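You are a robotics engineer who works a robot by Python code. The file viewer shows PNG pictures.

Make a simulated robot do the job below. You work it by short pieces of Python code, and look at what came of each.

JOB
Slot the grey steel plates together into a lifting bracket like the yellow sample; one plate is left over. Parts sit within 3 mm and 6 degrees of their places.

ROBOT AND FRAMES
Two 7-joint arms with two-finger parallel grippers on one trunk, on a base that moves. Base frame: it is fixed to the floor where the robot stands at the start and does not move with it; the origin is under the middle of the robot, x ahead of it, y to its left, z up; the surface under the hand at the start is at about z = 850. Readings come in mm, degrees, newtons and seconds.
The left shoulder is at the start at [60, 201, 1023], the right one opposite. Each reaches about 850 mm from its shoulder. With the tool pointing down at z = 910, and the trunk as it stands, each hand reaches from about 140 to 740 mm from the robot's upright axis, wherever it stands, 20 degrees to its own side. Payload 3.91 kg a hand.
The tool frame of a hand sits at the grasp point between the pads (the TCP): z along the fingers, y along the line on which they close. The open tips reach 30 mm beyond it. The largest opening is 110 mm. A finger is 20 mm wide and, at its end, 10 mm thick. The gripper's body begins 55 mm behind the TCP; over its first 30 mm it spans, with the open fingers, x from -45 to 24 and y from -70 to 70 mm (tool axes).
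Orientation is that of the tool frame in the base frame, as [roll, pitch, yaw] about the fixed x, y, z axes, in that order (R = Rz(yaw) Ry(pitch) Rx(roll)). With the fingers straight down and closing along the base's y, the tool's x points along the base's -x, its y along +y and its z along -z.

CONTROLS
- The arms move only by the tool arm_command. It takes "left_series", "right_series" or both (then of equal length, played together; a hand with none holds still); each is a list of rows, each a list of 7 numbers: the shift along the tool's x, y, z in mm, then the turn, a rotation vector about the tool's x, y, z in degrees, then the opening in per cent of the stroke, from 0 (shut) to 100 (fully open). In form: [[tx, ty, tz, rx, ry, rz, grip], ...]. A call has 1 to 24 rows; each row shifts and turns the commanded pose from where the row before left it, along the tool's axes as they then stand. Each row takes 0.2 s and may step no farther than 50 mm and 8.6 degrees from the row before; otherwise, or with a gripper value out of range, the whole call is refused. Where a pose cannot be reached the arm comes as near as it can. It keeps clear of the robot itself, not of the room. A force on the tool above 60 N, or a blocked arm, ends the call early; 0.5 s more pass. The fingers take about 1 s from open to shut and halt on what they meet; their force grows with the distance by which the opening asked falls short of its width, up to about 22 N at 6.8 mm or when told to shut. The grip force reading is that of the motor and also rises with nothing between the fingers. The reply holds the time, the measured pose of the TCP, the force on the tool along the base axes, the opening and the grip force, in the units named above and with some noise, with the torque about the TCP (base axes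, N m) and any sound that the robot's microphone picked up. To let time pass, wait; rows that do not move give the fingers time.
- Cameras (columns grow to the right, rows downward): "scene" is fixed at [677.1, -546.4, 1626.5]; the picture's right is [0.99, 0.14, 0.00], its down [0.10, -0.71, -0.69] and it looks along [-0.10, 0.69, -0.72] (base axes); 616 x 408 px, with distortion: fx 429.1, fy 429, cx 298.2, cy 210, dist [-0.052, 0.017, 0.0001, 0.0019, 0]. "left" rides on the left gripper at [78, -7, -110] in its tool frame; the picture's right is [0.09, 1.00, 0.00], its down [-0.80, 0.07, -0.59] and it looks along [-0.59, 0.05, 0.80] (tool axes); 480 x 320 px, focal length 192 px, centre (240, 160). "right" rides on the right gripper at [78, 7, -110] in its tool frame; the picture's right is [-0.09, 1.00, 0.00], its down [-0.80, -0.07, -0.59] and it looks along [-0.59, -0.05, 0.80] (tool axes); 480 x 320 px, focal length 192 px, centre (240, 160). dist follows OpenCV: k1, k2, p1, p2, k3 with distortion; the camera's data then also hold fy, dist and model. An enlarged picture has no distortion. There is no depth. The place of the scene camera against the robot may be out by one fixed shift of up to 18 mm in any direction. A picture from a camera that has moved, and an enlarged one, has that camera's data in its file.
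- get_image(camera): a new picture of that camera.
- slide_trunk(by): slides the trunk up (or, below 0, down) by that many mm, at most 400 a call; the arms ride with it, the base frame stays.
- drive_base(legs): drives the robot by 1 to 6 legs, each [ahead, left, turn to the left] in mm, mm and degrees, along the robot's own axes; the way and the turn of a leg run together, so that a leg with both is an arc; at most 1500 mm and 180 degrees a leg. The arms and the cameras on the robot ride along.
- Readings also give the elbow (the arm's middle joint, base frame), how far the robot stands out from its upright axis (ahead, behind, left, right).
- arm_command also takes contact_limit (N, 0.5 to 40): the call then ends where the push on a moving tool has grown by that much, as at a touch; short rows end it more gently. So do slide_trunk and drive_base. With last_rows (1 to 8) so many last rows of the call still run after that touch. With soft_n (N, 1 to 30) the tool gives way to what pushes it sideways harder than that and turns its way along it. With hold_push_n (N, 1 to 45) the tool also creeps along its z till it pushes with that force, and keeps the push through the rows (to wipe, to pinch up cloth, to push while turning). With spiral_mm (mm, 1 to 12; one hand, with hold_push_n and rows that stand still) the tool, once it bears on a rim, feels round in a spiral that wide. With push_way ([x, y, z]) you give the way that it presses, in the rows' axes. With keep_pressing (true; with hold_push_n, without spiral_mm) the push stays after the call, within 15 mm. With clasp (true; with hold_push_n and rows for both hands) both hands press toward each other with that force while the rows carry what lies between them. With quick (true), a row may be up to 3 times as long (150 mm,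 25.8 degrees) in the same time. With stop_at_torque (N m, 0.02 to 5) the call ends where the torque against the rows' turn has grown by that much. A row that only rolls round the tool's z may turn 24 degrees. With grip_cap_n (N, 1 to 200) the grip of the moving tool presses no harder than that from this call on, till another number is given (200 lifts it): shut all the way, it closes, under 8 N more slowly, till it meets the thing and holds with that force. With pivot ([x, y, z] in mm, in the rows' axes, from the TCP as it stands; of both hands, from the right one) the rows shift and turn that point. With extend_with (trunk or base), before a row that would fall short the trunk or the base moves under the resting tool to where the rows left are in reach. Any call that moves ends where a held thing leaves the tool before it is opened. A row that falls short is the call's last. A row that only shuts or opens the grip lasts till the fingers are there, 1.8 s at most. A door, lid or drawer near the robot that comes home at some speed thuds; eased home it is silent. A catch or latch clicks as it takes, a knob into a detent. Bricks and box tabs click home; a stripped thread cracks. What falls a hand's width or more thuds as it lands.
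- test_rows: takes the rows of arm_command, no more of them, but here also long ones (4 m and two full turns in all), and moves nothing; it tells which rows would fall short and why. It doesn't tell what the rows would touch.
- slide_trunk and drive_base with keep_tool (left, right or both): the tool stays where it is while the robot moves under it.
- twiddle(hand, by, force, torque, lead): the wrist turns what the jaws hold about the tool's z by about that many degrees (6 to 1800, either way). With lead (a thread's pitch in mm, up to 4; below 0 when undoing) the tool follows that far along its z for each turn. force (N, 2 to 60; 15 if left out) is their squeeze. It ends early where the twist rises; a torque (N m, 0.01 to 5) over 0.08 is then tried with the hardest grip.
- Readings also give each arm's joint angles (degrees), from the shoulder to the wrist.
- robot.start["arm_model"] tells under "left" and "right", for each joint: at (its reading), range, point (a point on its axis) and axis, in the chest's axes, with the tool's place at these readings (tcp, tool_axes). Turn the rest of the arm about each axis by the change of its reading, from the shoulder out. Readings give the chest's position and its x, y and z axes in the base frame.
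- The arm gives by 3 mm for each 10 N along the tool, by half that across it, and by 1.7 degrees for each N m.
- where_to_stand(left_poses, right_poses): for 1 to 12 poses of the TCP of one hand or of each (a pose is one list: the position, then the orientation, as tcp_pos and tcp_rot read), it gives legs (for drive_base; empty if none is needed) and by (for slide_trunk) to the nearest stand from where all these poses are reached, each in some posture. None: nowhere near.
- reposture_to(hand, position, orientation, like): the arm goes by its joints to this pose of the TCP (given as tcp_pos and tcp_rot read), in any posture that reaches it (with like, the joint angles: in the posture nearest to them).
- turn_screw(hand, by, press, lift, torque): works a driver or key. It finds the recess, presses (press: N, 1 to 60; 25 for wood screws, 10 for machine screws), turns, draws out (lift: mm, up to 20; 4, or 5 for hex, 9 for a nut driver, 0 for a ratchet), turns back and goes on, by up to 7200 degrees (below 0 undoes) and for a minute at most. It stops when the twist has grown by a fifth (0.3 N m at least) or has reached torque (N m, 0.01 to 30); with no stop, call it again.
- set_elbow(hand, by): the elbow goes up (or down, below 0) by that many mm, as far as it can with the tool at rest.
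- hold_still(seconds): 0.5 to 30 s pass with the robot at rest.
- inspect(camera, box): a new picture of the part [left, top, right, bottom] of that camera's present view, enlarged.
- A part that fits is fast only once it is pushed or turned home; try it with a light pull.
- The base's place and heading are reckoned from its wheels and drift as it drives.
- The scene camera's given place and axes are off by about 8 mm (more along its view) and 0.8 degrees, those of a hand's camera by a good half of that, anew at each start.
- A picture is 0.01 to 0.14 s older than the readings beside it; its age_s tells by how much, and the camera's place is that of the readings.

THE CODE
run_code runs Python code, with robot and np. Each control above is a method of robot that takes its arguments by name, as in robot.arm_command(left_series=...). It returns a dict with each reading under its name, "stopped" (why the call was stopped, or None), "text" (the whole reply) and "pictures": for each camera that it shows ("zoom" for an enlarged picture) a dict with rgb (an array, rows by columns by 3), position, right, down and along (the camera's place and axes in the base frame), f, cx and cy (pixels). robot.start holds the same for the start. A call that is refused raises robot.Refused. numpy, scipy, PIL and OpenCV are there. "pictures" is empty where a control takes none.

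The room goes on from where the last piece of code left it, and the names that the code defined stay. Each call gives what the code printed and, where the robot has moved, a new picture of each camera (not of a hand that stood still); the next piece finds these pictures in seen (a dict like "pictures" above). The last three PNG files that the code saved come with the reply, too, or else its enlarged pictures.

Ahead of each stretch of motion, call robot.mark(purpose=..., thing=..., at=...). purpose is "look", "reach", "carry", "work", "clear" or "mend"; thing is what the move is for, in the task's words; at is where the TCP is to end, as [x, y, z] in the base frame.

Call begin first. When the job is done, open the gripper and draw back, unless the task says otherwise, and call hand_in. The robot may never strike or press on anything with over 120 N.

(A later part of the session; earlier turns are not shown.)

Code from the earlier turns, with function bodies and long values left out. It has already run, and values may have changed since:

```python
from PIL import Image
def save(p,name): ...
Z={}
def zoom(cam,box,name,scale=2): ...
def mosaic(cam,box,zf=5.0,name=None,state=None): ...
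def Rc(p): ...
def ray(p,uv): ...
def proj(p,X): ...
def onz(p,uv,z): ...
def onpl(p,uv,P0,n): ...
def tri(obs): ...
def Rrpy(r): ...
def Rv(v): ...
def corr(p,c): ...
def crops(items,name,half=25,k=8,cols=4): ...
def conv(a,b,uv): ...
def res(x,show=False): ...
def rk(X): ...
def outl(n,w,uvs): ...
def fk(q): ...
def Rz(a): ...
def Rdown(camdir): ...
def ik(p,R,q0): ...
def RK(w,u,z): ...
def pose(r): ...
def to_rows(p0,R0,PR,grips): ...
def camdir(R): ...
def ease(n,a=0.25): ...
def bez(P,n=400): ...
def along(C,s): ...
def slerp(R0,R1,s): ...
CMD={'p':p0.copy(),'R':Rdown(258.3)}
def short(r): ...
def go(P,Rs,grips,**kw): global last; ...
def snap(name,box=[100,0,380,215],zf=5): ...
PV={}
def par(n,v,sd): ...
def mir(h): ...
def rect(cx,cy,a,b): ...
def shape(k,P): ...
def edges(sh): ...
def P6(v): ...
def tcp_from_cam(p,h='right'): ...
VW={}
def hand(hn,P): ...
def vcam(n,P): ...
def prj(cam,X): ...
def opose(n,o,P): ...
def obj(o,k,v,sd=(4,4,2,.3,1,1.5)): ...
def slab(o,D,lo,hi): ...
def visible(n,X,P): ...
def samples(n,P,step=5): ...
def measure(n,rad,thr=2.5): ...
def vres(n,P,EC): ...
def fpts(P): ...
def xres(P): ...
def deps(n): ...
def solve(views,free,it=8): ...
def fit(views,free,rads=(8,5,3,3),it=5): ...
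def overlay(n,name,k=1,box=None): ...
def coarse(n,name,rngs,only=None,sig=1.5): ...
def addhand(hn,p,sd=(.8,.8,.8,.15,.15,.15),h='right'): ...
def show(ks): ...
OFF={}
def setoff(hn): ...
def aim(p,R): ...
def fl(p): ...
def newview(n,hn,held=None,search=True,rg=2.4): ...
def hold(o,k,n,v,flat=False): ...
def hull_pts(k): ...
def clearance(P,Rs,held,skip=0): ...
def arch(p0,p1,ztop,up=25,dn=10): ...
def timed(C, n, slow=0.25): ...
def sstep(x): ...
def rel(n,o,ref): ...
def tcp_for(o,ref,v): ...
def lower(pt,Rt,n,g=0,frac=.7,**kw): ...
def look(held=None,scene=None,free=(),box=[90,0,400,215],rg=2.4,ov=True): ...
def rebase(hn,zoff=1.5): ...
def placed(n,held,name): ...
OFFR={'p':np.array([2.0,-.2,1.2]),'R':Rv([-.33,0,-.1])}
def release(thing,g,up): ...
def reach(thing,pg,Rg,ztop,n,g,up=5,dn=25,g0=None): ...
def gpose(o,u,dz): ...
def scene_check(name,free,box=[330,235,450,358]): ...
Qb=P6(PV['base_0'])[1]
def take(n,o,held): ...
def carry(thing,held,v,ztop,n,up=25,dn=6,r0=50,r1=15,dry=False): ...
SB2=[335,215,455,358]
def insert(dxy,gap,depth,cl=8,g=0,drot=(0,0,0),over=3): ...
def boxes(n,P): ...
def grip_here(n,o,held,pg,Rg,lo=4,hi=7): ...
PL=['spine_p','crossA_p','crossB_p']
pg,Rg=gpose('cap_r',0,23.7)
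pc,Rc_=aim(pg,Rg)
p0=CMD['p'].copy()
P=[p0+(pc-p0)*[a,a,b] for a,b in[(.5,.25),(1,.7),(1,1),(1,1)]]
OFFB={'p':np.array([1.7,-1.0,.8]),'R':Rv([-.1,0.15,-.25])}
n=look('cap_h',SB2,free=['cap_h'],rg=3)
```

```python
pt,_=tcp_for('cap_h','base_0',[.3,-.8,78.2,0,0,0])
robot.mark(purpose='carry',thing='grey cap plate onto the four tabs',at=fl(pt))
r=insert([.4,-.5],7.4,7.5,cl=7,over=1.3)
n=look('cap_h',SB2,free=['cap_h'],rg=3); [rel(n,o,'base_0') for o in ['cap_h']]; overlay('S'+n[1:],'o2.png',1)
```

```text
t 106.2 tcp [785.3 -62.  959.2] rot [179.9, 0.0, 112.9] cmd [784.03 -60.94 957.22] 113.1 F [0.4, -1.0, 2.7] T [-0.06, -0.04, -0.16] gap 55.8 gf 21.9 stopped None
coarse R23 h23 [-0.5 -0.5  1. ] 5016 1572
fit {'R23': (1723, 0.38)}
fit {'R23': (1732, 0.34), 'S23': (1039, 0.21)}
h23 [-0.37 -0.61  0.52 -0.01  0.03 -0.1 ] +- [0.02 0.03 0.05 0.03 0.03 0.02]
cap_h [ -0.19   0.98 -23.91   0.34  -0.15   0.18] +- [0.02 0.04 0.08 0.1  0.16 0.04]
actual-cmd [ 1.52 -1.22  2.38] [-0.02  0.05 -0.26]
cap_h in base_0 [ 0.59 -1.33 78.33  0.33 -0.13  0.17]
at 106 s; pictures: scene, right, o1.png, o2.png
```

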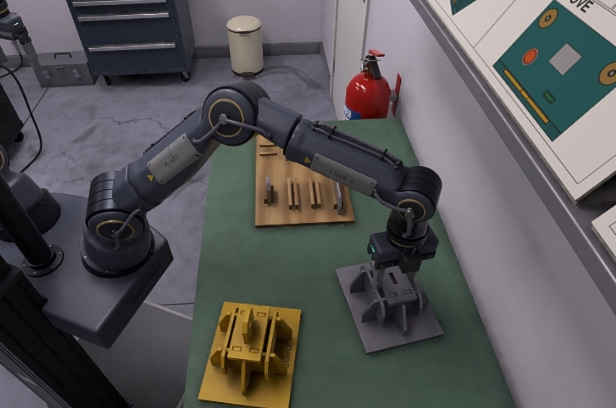

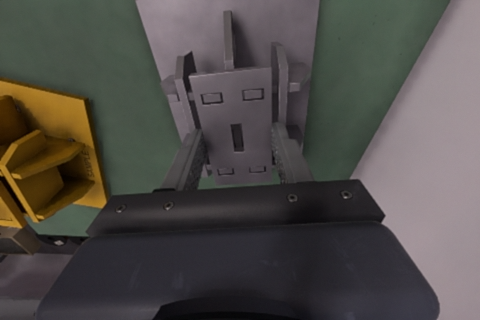

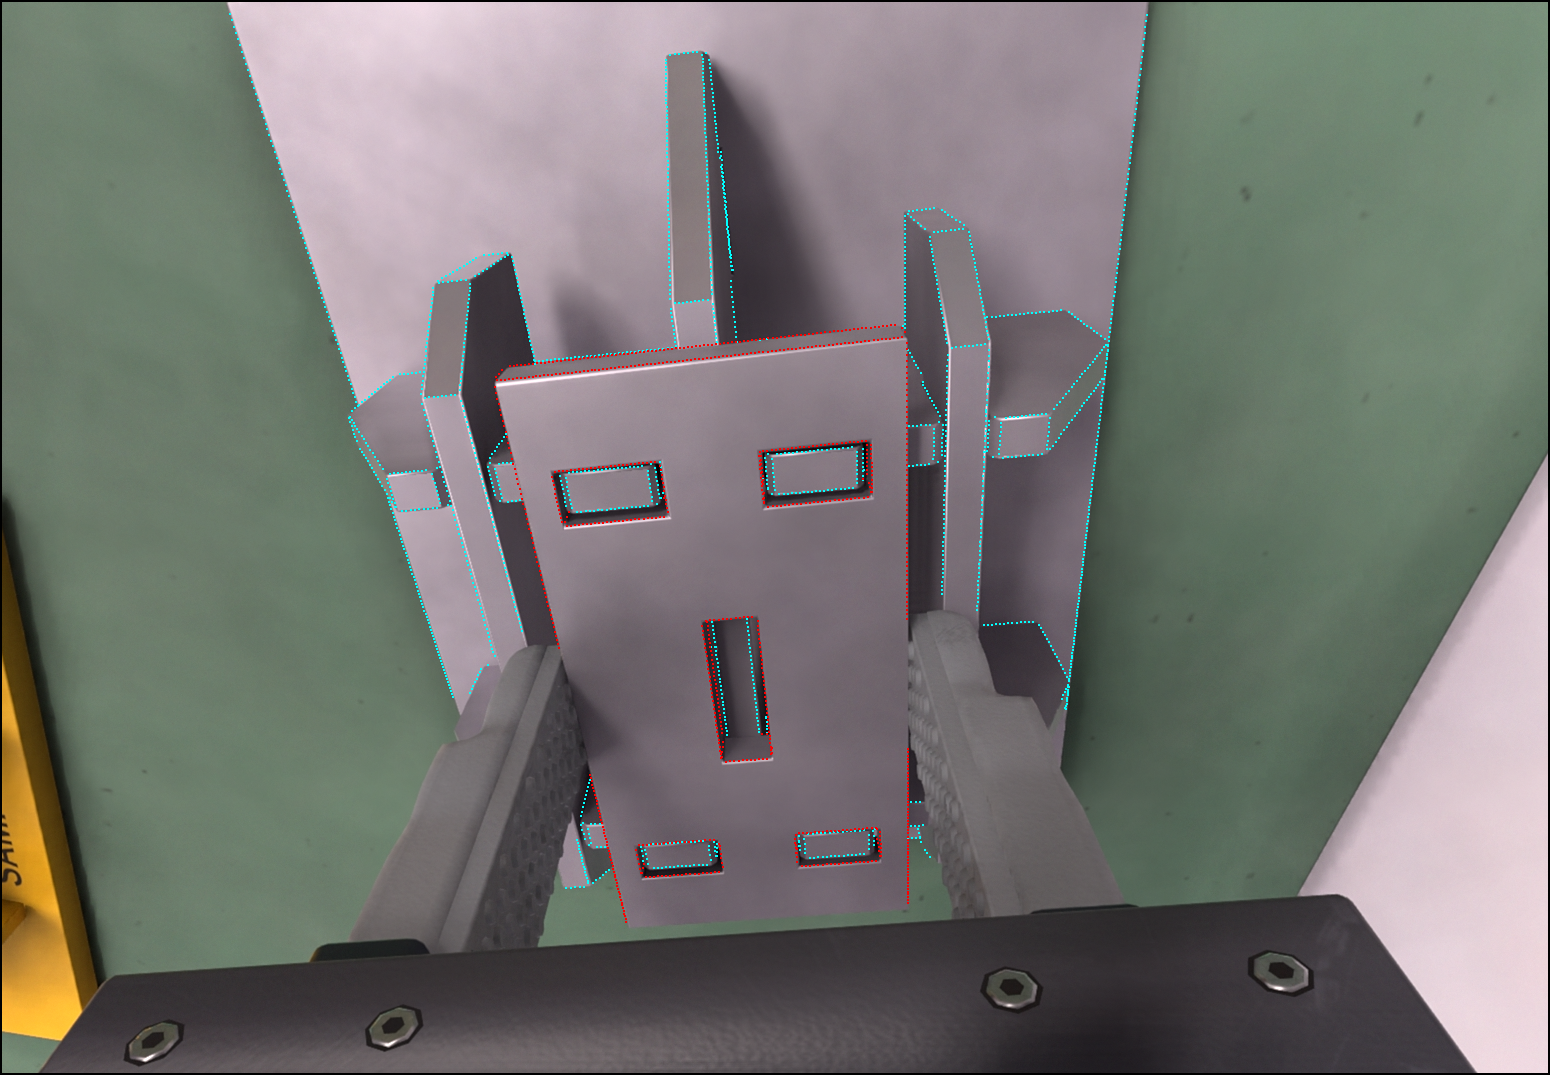

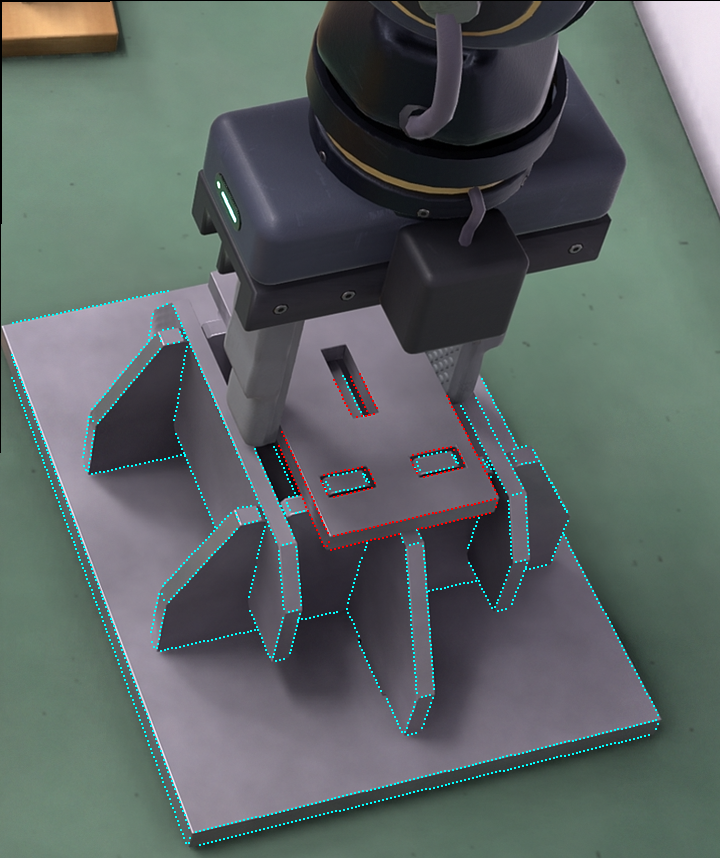

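```python
placed(n,'cap_h','cap_p'); PL.append('cap_p'); OFF.update(OFFB)
release('grey cap plate',60,22)
OFFR['p']=np.array([2.5,-.3,.4]); OFFR['R']=Rv([-.15,.18,-.05])
pg,Rg=gpose('lug_r',0,0)
reach('grey lifting lug',pg,Rg,998,17,22,dn=35)
n=look(rg=3); print(Rg.T@(hand(VW[n]['hand'],PV)[0]-pg)); scene_check('S24',PL)
```

```text
t 108.4 tcp [785.7 -61.6 979.8] rot [-180.0, 0.1, 113.0] cmd [784.03 -60.94 979.22] 113.1 F [-0.1, 0.6, -0.2] T [0.0, 0.01, 0.01] gap 66.0 gf 0.0 stopped None
max step 43.692157579606416 1.0284231385964493
t 112.8 tcp [482.4 198.9 919.1] rot [179.7, -0.1, 102.6] cmd [481.1  198.39 918.35] 102.4 F [-0.2, -0.3, -0.1] T [-0.01, 0.01, -0.01] gap 24.2 gf 0.0 stopped None
coarse R24 h24 [ 0.  0. -1.] 809 171
fit {'R24': (190, 0.3)}
fit {'R24': (190, 0.29)}
h24 [-0.15  0.48 -0.45  0.02 -0.17 -0.05] +- [0.04 0.11 0.18 0.08 0.1  0.04]
actual-cmd [ 1.34  1.14 -0.31] [ 0.04 -0.21  0.1 ]
[ 1.66 -0.83  0.71]
fit {'S24': (1432, 0.17)}
spine_p in base_0 [ 0.07 -0.79 70.41  0.03 -0.13 -0.09]
crossA_p in base_0 [  0.45 -35.92  70.08  -0.04  -0.09  89.61]
crossB_p in base_0 [ 0.36 34.08 70.23 -0.1  -0.15 89.6 ]
sideA_p in base_0 [38.26 -0.96 70.29  0.12 -0.21  0.08]
sideB_p in base_0 [-38.11  -0.53  70.31  -0.01  -0.22   0.03]
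cap_p in base_0 [ 0.63 -1.22 78.24 -0.02 -0.08  0.27]
at 113 s; pictures: scene, right, o1.png
```

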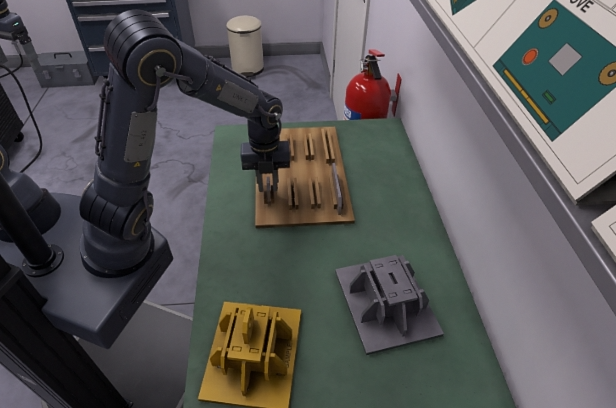

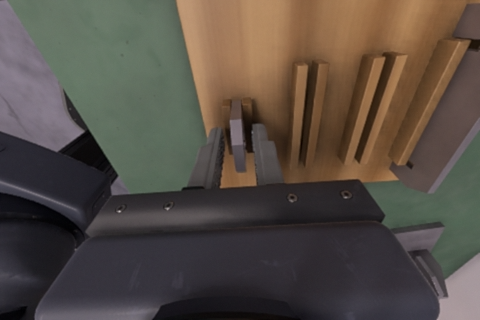

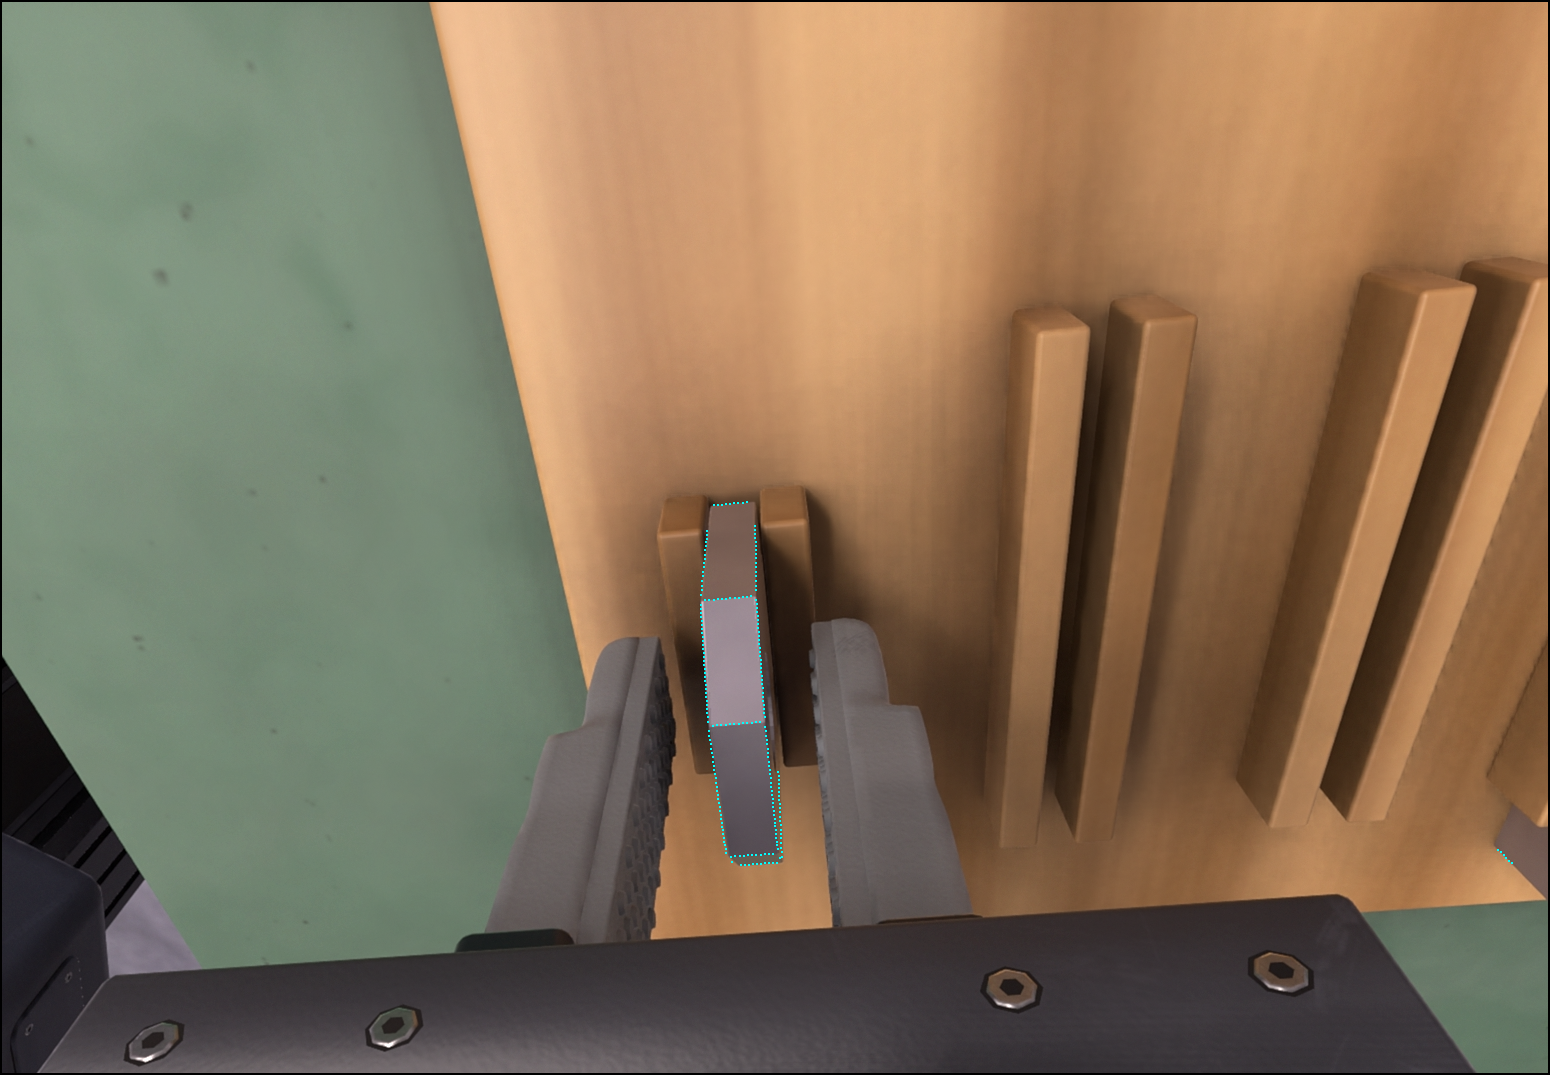

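```python
_shape=shape
def shape(k,P):
    if k=='lug':
        T,L,sh,b,tt=P[k]; return 'up',tt,[mir([(T,0),(L,sh),(L,b),(13,b),(13,b-6),(11.7,b-7.3)])]
    return _shape(k,P)
grip_here(n,'lug_r','lug_h',pg,Rg,lo=6.5,hi=9)
OFFB={'p':np.array([1.3,-.8,1.0]),'R':Rv([0,0.2,-.3])}
carry('grey lifting lug to the cap slot','lug_h',[.6,-1.1,143.2,0,0,.25],1022,18)
n=look('lug_h',SB2,free=['lug_h','cap_p'],rg=3); [rel(n,o,'base_0') for o in ['lug_h','cap_p']]; rel(n,'lug_h','cap_p'); overlay('S'+n[1:],'o2.png',4,[250,250,550,560])
```

```text
lug_h [-0.18 -1.66  0.7  -0.08 -0.15  0.13]
t 113.6 tcp [484.4 198.6 918.6] rot [179.8, 0.1, 102.5] cmd [481.91 198.57 918.35] 102.4 F [-0.9, 0.0, -0.2] T [-0.01, 0.03, -0.01] gap 7.7 gf 21.7 stopped None
clearance {'spine_p': np.float64(13.5), 'crossA_p': np.float64(15.3), 'crossB_p': np.float64(15.3), 'sideA_p': np.float64(33.4), 'sideB_p': np.float64(34.7), 'cap_p': np.float64(5.6)}
max step 43.37659686730946 1.0386324514914096
t 118.3 tcp [785.6 -59.  999.6] rot [-179.9, -0.3, 113.1] cmd [783.1  -58.76 998.86] 113.27 F [-0.4, -0.2, -1.2] T [0.01, -0.01, 0.01] gap 7.7 gf 22.1 stopped None
coarse R25 h25 [-0.5  0.   1. ] 5957 2041
fit {'R25': (1767, 0.33)}
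fit {'R25': (1794, 0.28), 'S25': (1300, 0.18)}
h25 [-0.52 -0.22  0.55  0.05 -0.04 -0.07] +- [0.05 0.05 0.06 0.03 0.03 0.02]
lug_h [-0.19 -1.04  0.33 -0.04 -0.13  0.09] +- [0.05 0.06 0.1  0.11 0.08 0.09]
cap_p [785.06 -61.18 935.59   0.05  -0.06  23.16] +- [0.04 0.04 0.08 0.16 0.25 0.06]
actual-cmd [ 2.23 -0.55  0.37] [ 0.24  0.22 -0.22]
lug_h in base_0 [  1.55  -0.62 142.2    0.26  -0.06   0.29]
cap_p in base_0 [ 0.71 -1.24 78.23  0.02 -0.03  0.32]
lug_h in cap_p [ 0.87  0.63 63.97  0.25 -0.03 -0.03]
at 118 s; pictures: scene, right, o1.png, o2.png
```

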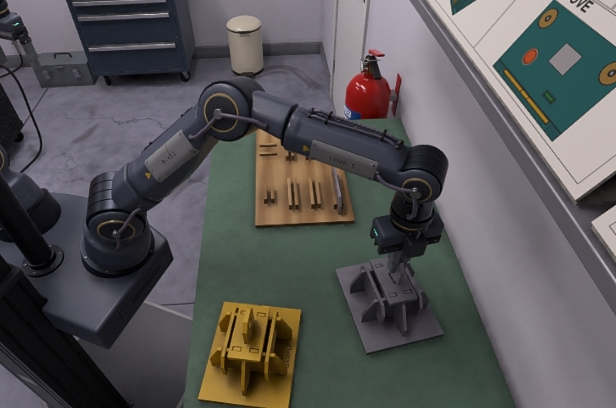

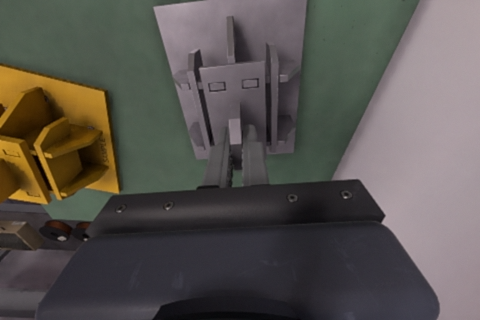

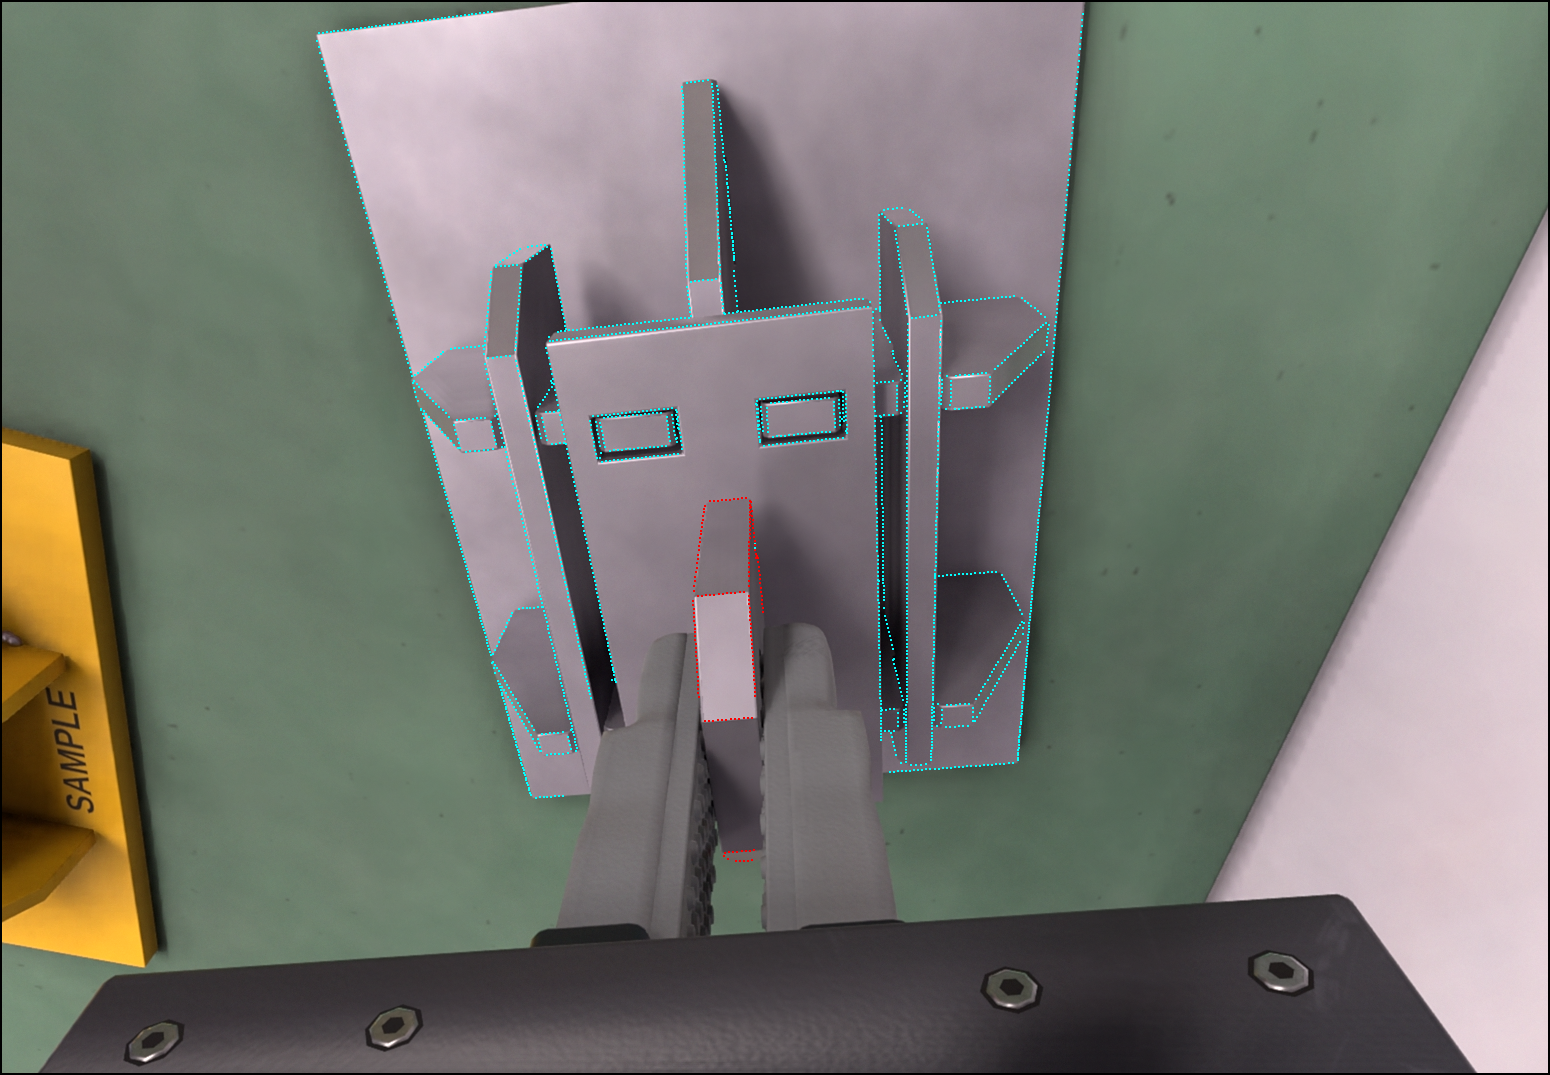

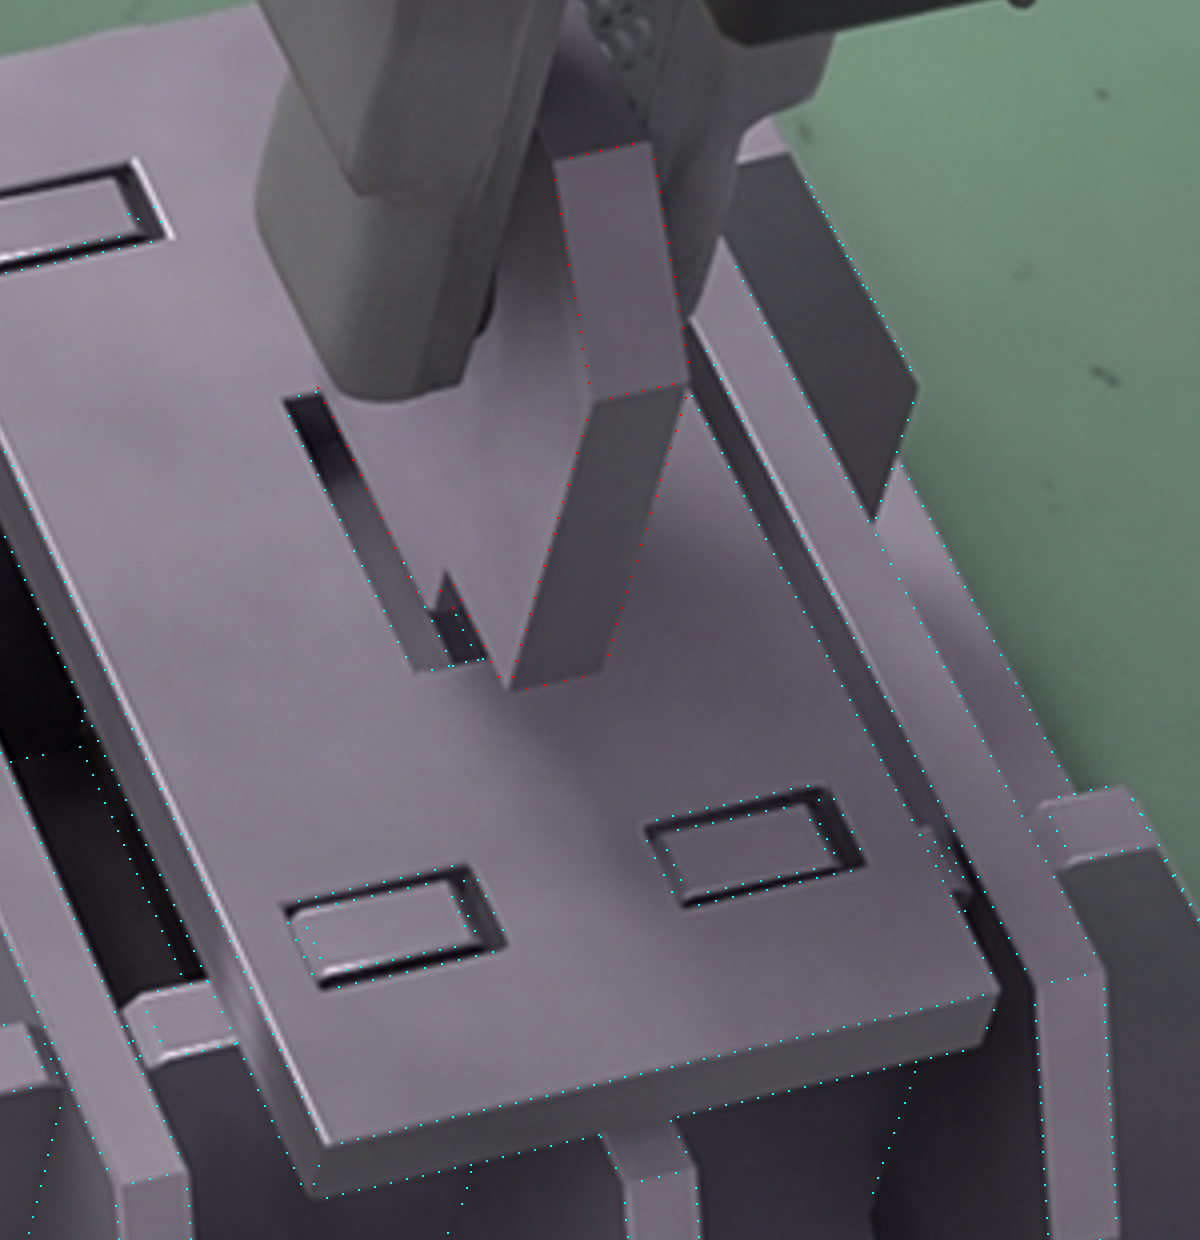

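```python
pt,_=tcp_for('lug_h','cap_p',[0,0,52,0,0,0])
robot.mark(purpose='carry',thing='grey lifting lug into the cap slot',at=fl(pt))
p0=CMD['p'].copy()
r=go([p0+Qb@np.array([-.8*a,-.65*a,-z]) for a,z in[(.7,1.5),(1,3.0)]],[CMD['R']]*2,0)
n=look('lug_h',SB2,free=['lug_h'],rg=3,ov=False); v=rel(n,'lug_h','cap_p'); p_,R_=P6(v); print('tab',p_+R_@[0,0,-59.3])
```

```text
t 119.0 tcp [783.9 -60.  996.3] rot [-179.9, -0.3, 113.1] cmd [782.62 -59.66 995.86] 113.27 F [-0.3, -0.7, -1.1] T [0.02, 0.01, 0.0] gap 7.7 gf 22.2 stopped None
coarse R26 h26 [-0.5  0.   0. ] 5818 2053
fit {'R26': (1789, 0.31)}
fit {'R26': (1791, 0.28), 'S26': (1248, 0.18)}
h26 [-0.26  0.04  0.07  0.06  0.03 -0.04] +- [0.04 0.04 0.06 0.03 0.03 0.02]
lug_h [-0.2  -1.09  0.25 -0.04 -0.12  0.06] +- [0.05 0.06 0.1  0.11 0.09 0.09]
actual-cmd [ 1.16 -1.06 -0.13] [ 0.24  0.25 -0.25]
lug_h in cap_p [-1.14 -0.11 60.39  0.27  0.01 -0.08]
tab [-1.15  0.17  1.09]
at 119 s; pictures: scene, right, 747_zoom.png, 748_zoom.png, 749_zoom.png
```

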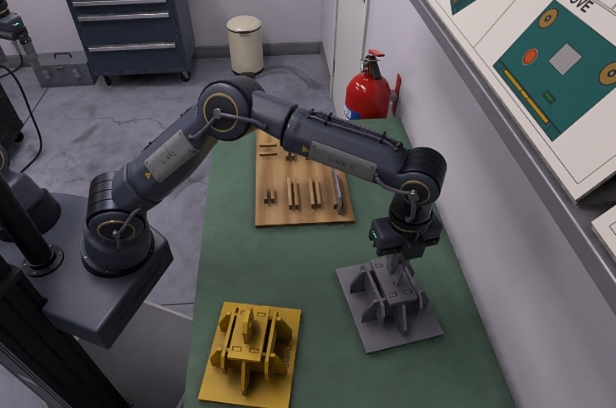

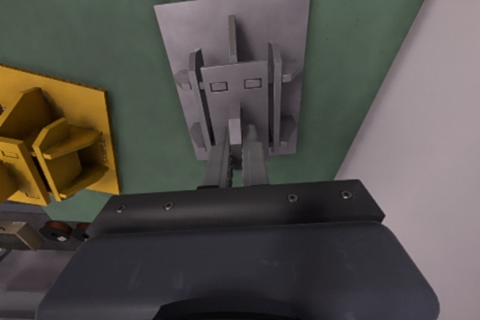

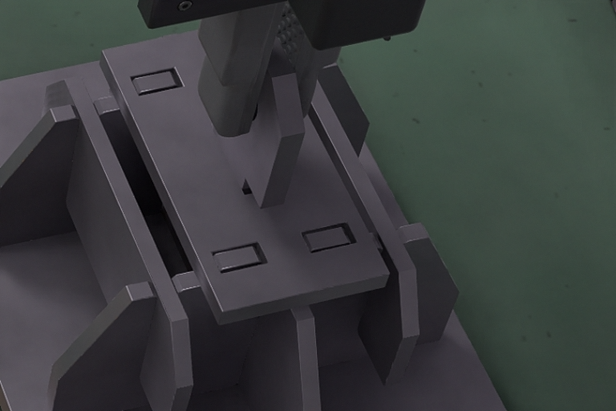

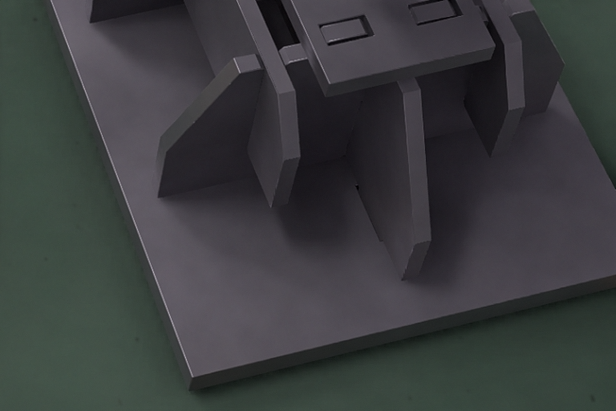

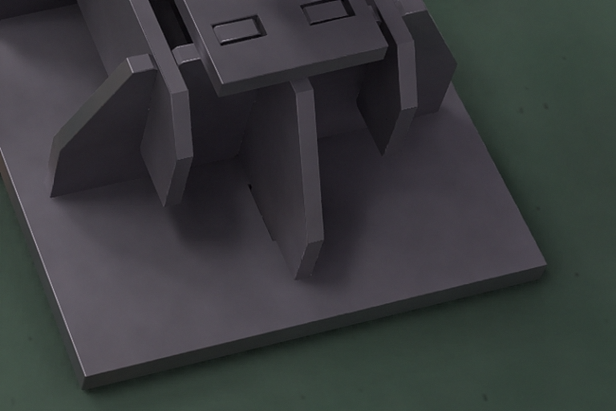

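```python
p0=CMD['p'].copy()
r=go([p0+Qb@np.array([.85*a,0,-z]) for a,z in[(1,.2),(1,1.2),(1,3),(1,5.5),(1,8),(1,10)]],[CMD['R']]*6,0,contact_limit=6)
n=look('lug_h',SB2,free=['lug_h','cap_p'],rg=3); v=rel(n,'lug_h','cap_p'); p_,R_=P6(v); print('tab',p_+R_@[0,0,-59.3]); overlay('S'+n[1:],'o2.png',4,[250,250,550,560])
```

```text
t 120.4 tcp [786.7 -59.7 987.5] rot [-179.9, -0.2, 113.1] cmd [783.41 -59.33 985.86] 113.27 F [-1.0, 0.0, 0.5] T [-0.04, 0.01, -0.01] gap 7.7 gf 22.1 stopped None
coarse R27 h27 [-0.5  0.   1. ] 5896 2038
fit {'R27': (1872, 0.31)}
fit {'R27': (1868, 0.29), 'S27': (1226, 0.19)}
h27 [-0.23 -0.36  0.2   0.13  0.06 -0.03] +- [0.04 0.04 0.06 0.03 0.03 0.02]
lug_h [-0.17 -1.    0.4   0.   -0.12  0.11] +- [0.05 0.06 0.1  0.16 0.1  0.1 ]
cap_p [785.06 -61.18 935.56  -0.04   0.01  23.19] +- [0.04 0.05 0.09 0.21 0.25 0.06]
actual-cmd [ 1.68 -0.47  1.8 ] [ 0.24  0.26 -0.23]
lug_h in cap_p [ 0.39  0.22 52.49  0.4  -0.06 -0.04]
tab [ 0.45  0.63 -6.81]
at 120 s; pictures: scene, right, o1.png, o2.png
```

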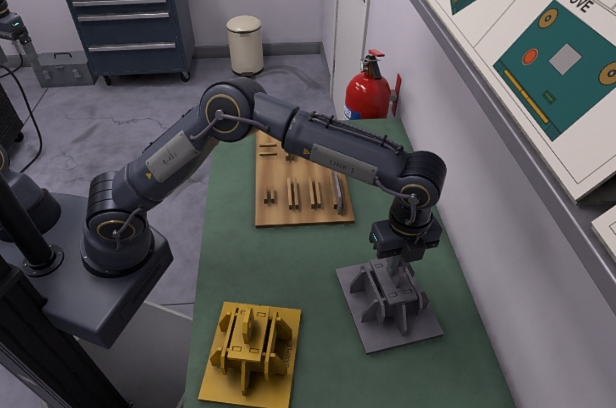

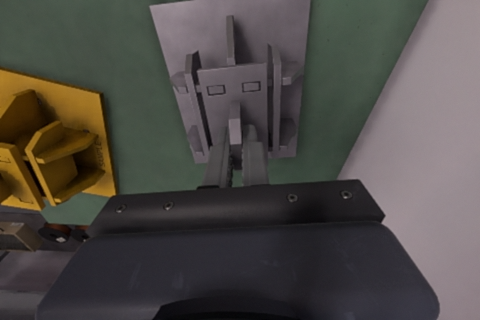

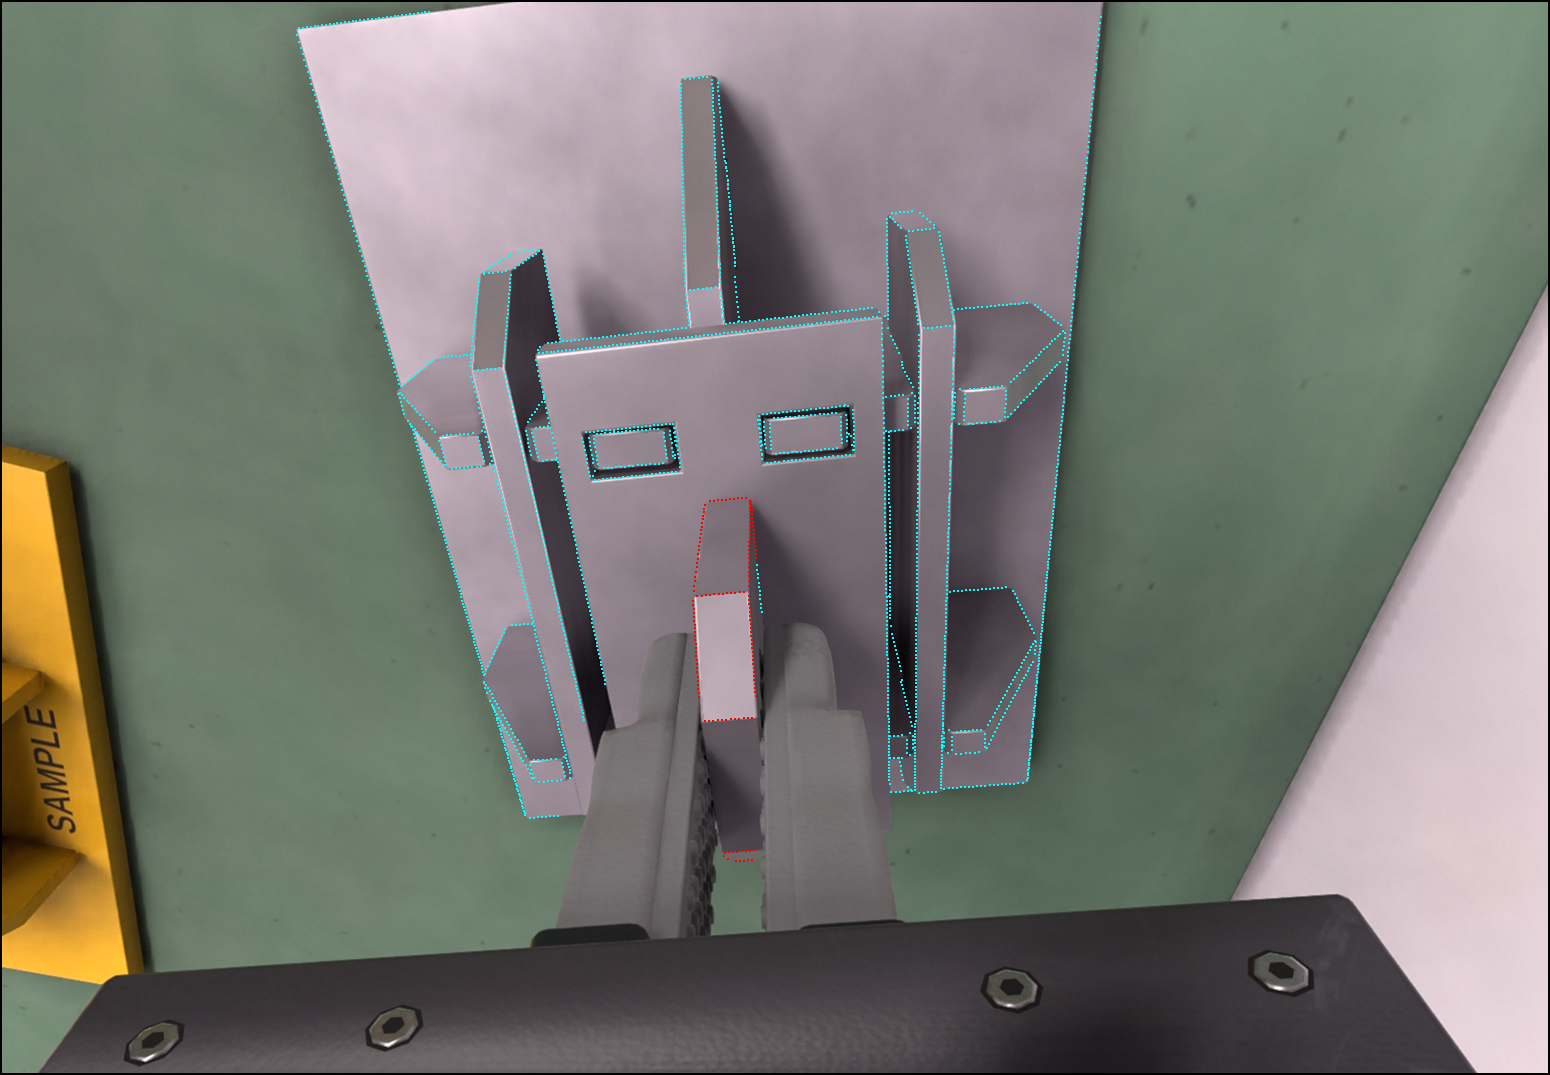

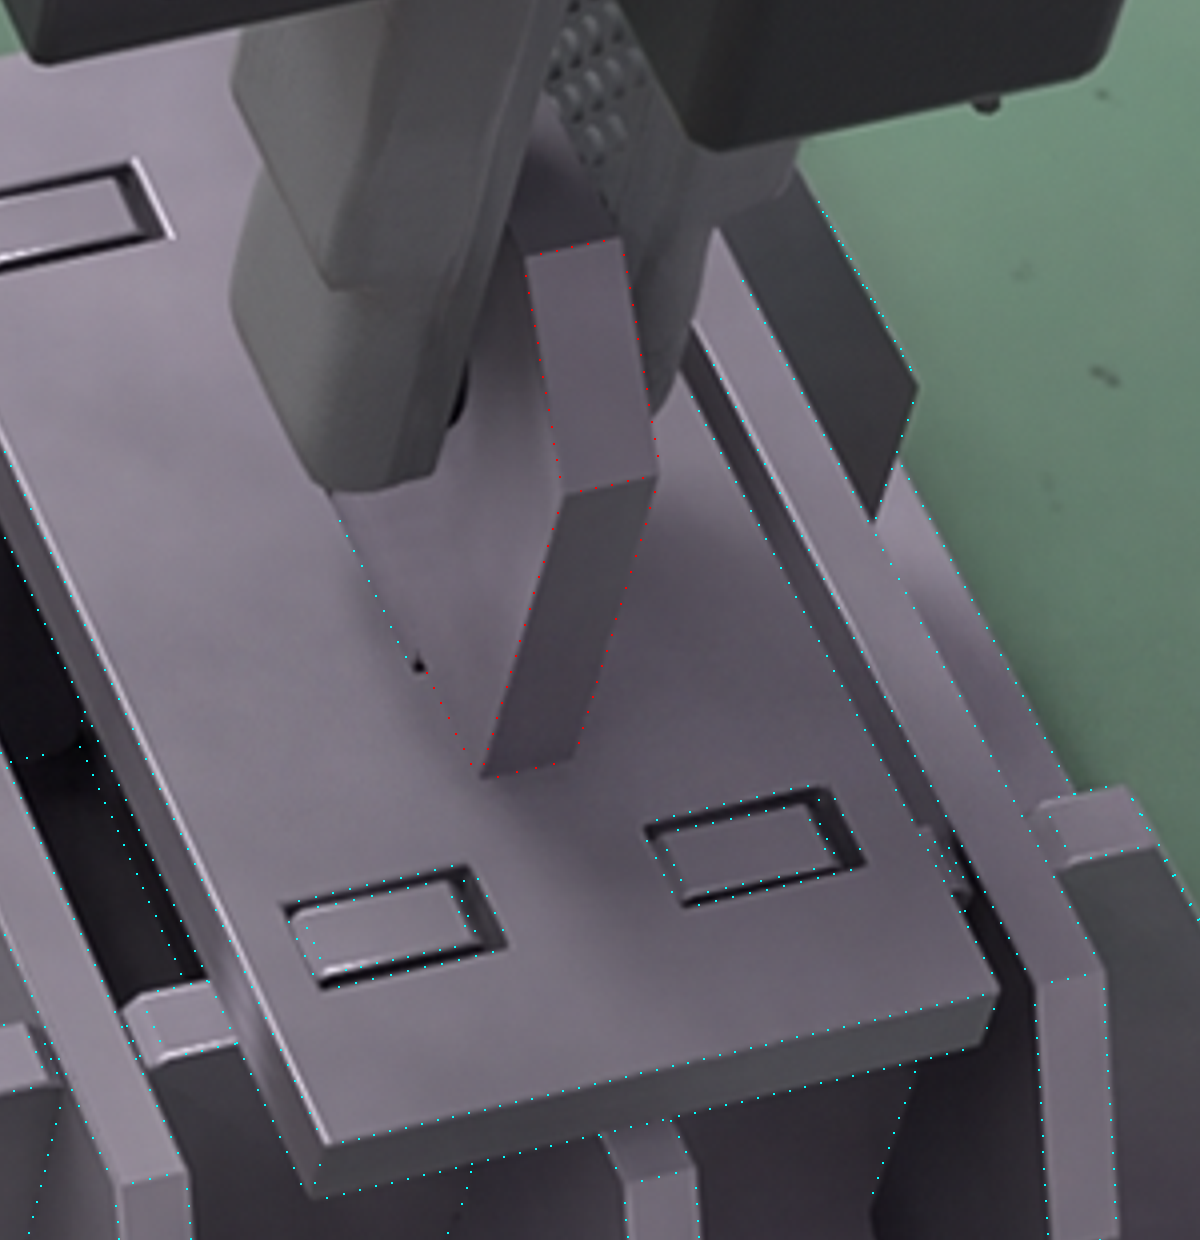

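```python
placed(n,'lug_h','lug_p'); PL.append('lug_p')
p0=CMD['p'].copy(); p1=p0+[-170,70,95]
C=np.r_[[p0],bez([p0+[0,0,42],p0+[0,0,85],p1])]; P,s,L=timed(C,11)
G=[35]+list(np.interp(s,[0,1],[35,100])); P=[p0]+list(P)
t=robot.test_rows(right_series=to_rows(p0,CMD['R'],[(p,CMD['R']) for p in P],G))['text']; assert 'every row is in reach' in t,t
robot.mark(purpose='clear',thing='finished lifting bracket',at=fl(p1))
r=go(P,[CMD['R']]*len(P),G)
b_before=PV['base_0'].copy()
scene_check('S28',PL+['base_0']); print('base moved',PV['base_0']-b_before)
Image.fromarray(Z['S28']['rgb']).resize((1080,1107),Image.BICUBIC).save('final.png')
mosaic('scene',[180,100,470,408],3.5,'S_end')
```

```text
t 124.6 tcp [ 614.7   10.6 1079.8] rot [179.9, 0.0, 113.2] cmd [ 613.41   10.67 1080.86] 113.27 F [0.5, 0.6, 0.7] T [0.02, 0.01, 0.01] gap 107.9 gf 0.0 stopped None
fit {'S28': (1386, 0.18)}
spine_p in base_0 [ 0.13 -0.66 70.29  0.06 -0.16 -0.03]
crossA_p in base_0 [  0.53 -35.78  69.93  -0.06  -0.04  89.65]
crossB_p in base_0 [ 0.34 34.15 70.14 -0.16 -0.15 89.62]
sideA_p in base_0 [38.35 -0.8  70.18  0.12 -0.24  0.11]
sideB_p in base_0 [-37.98  -0.41  70.13  -0.06  -0.24   0.03]
cap_p in base_0 [ 0.7  -1.08 78.17  0.05 -0.06  0.31]
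lug_p in base_0 [  0.91  -0.82 130.5    0.09  -0.26   0.28]
base moved [-0.06 -0.17  0.12 -0.    0.02 -0.03]
at 125 s; pictures: scene, right, final.png, S_end.png
```

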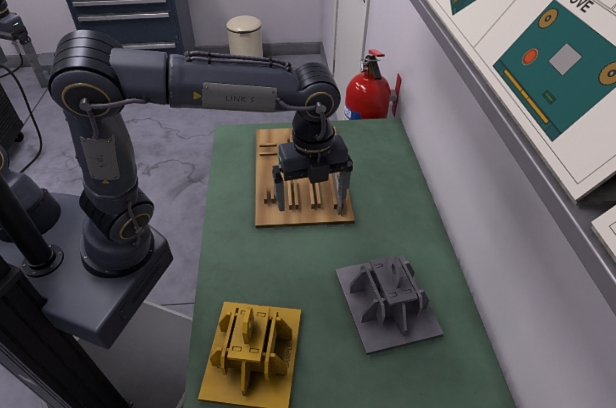

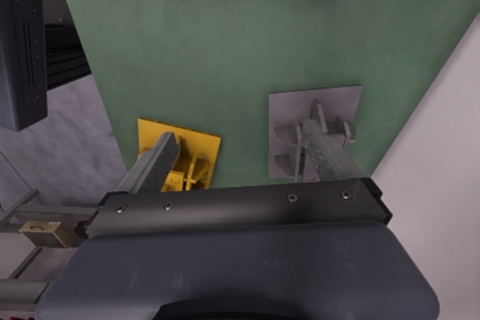

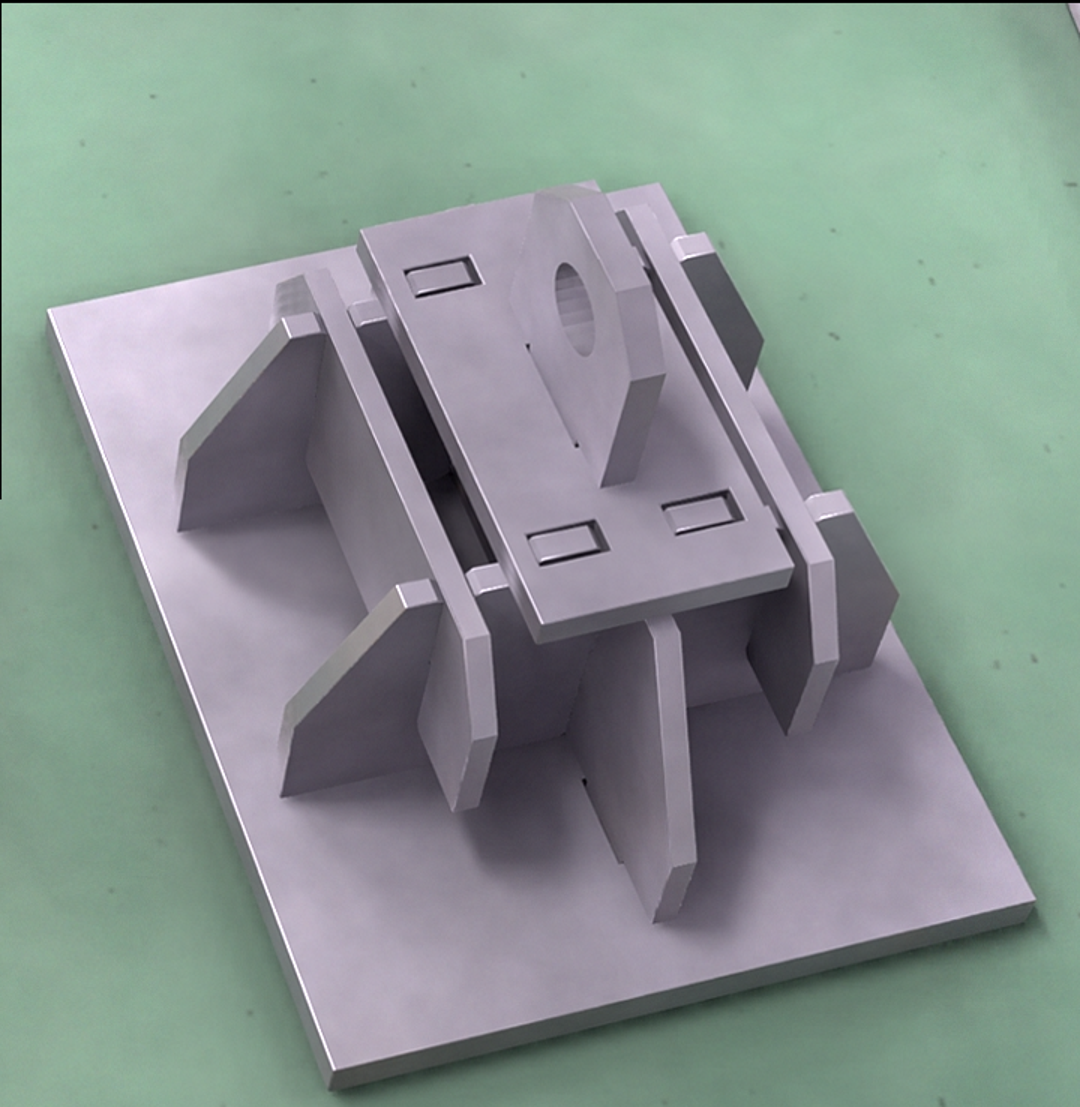

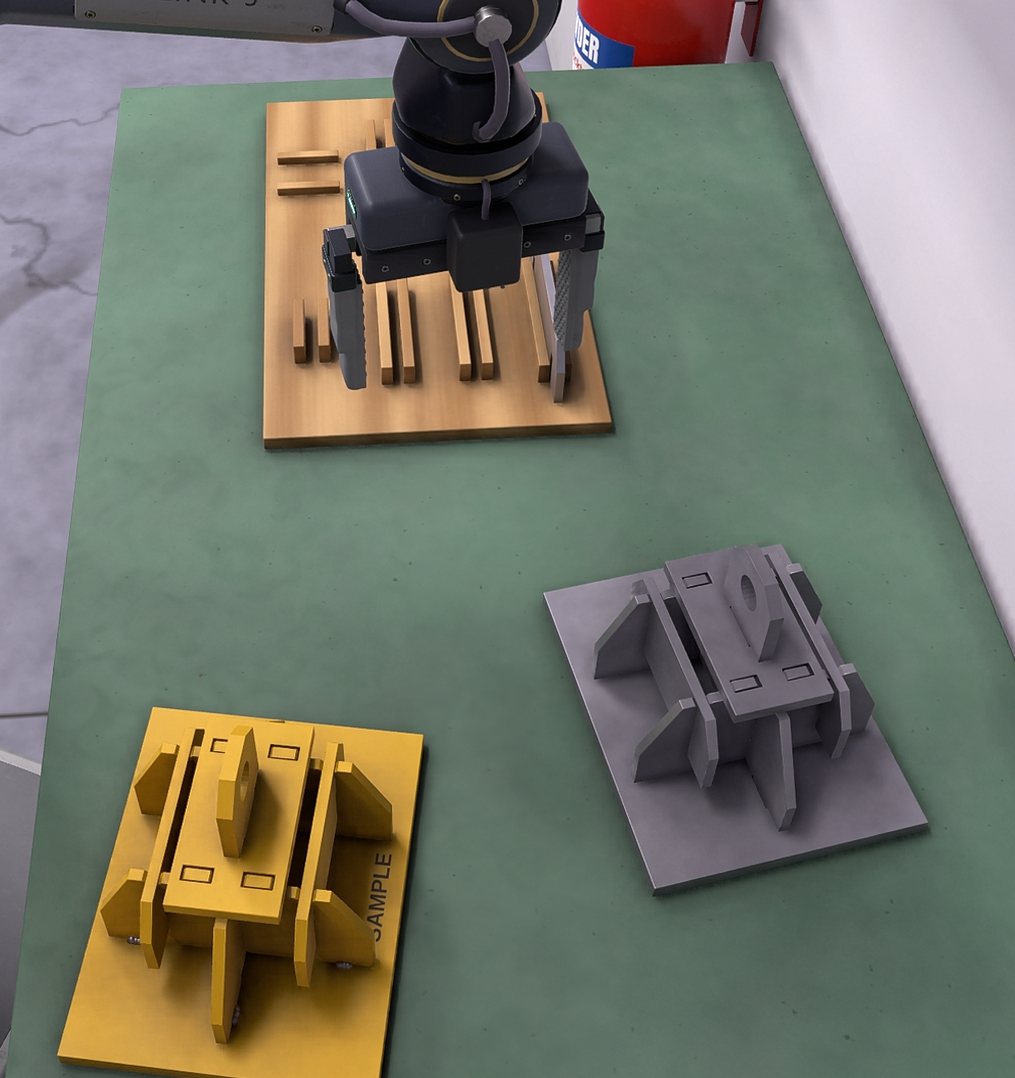

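Request:
hand_in()

```text
Handed in.
```

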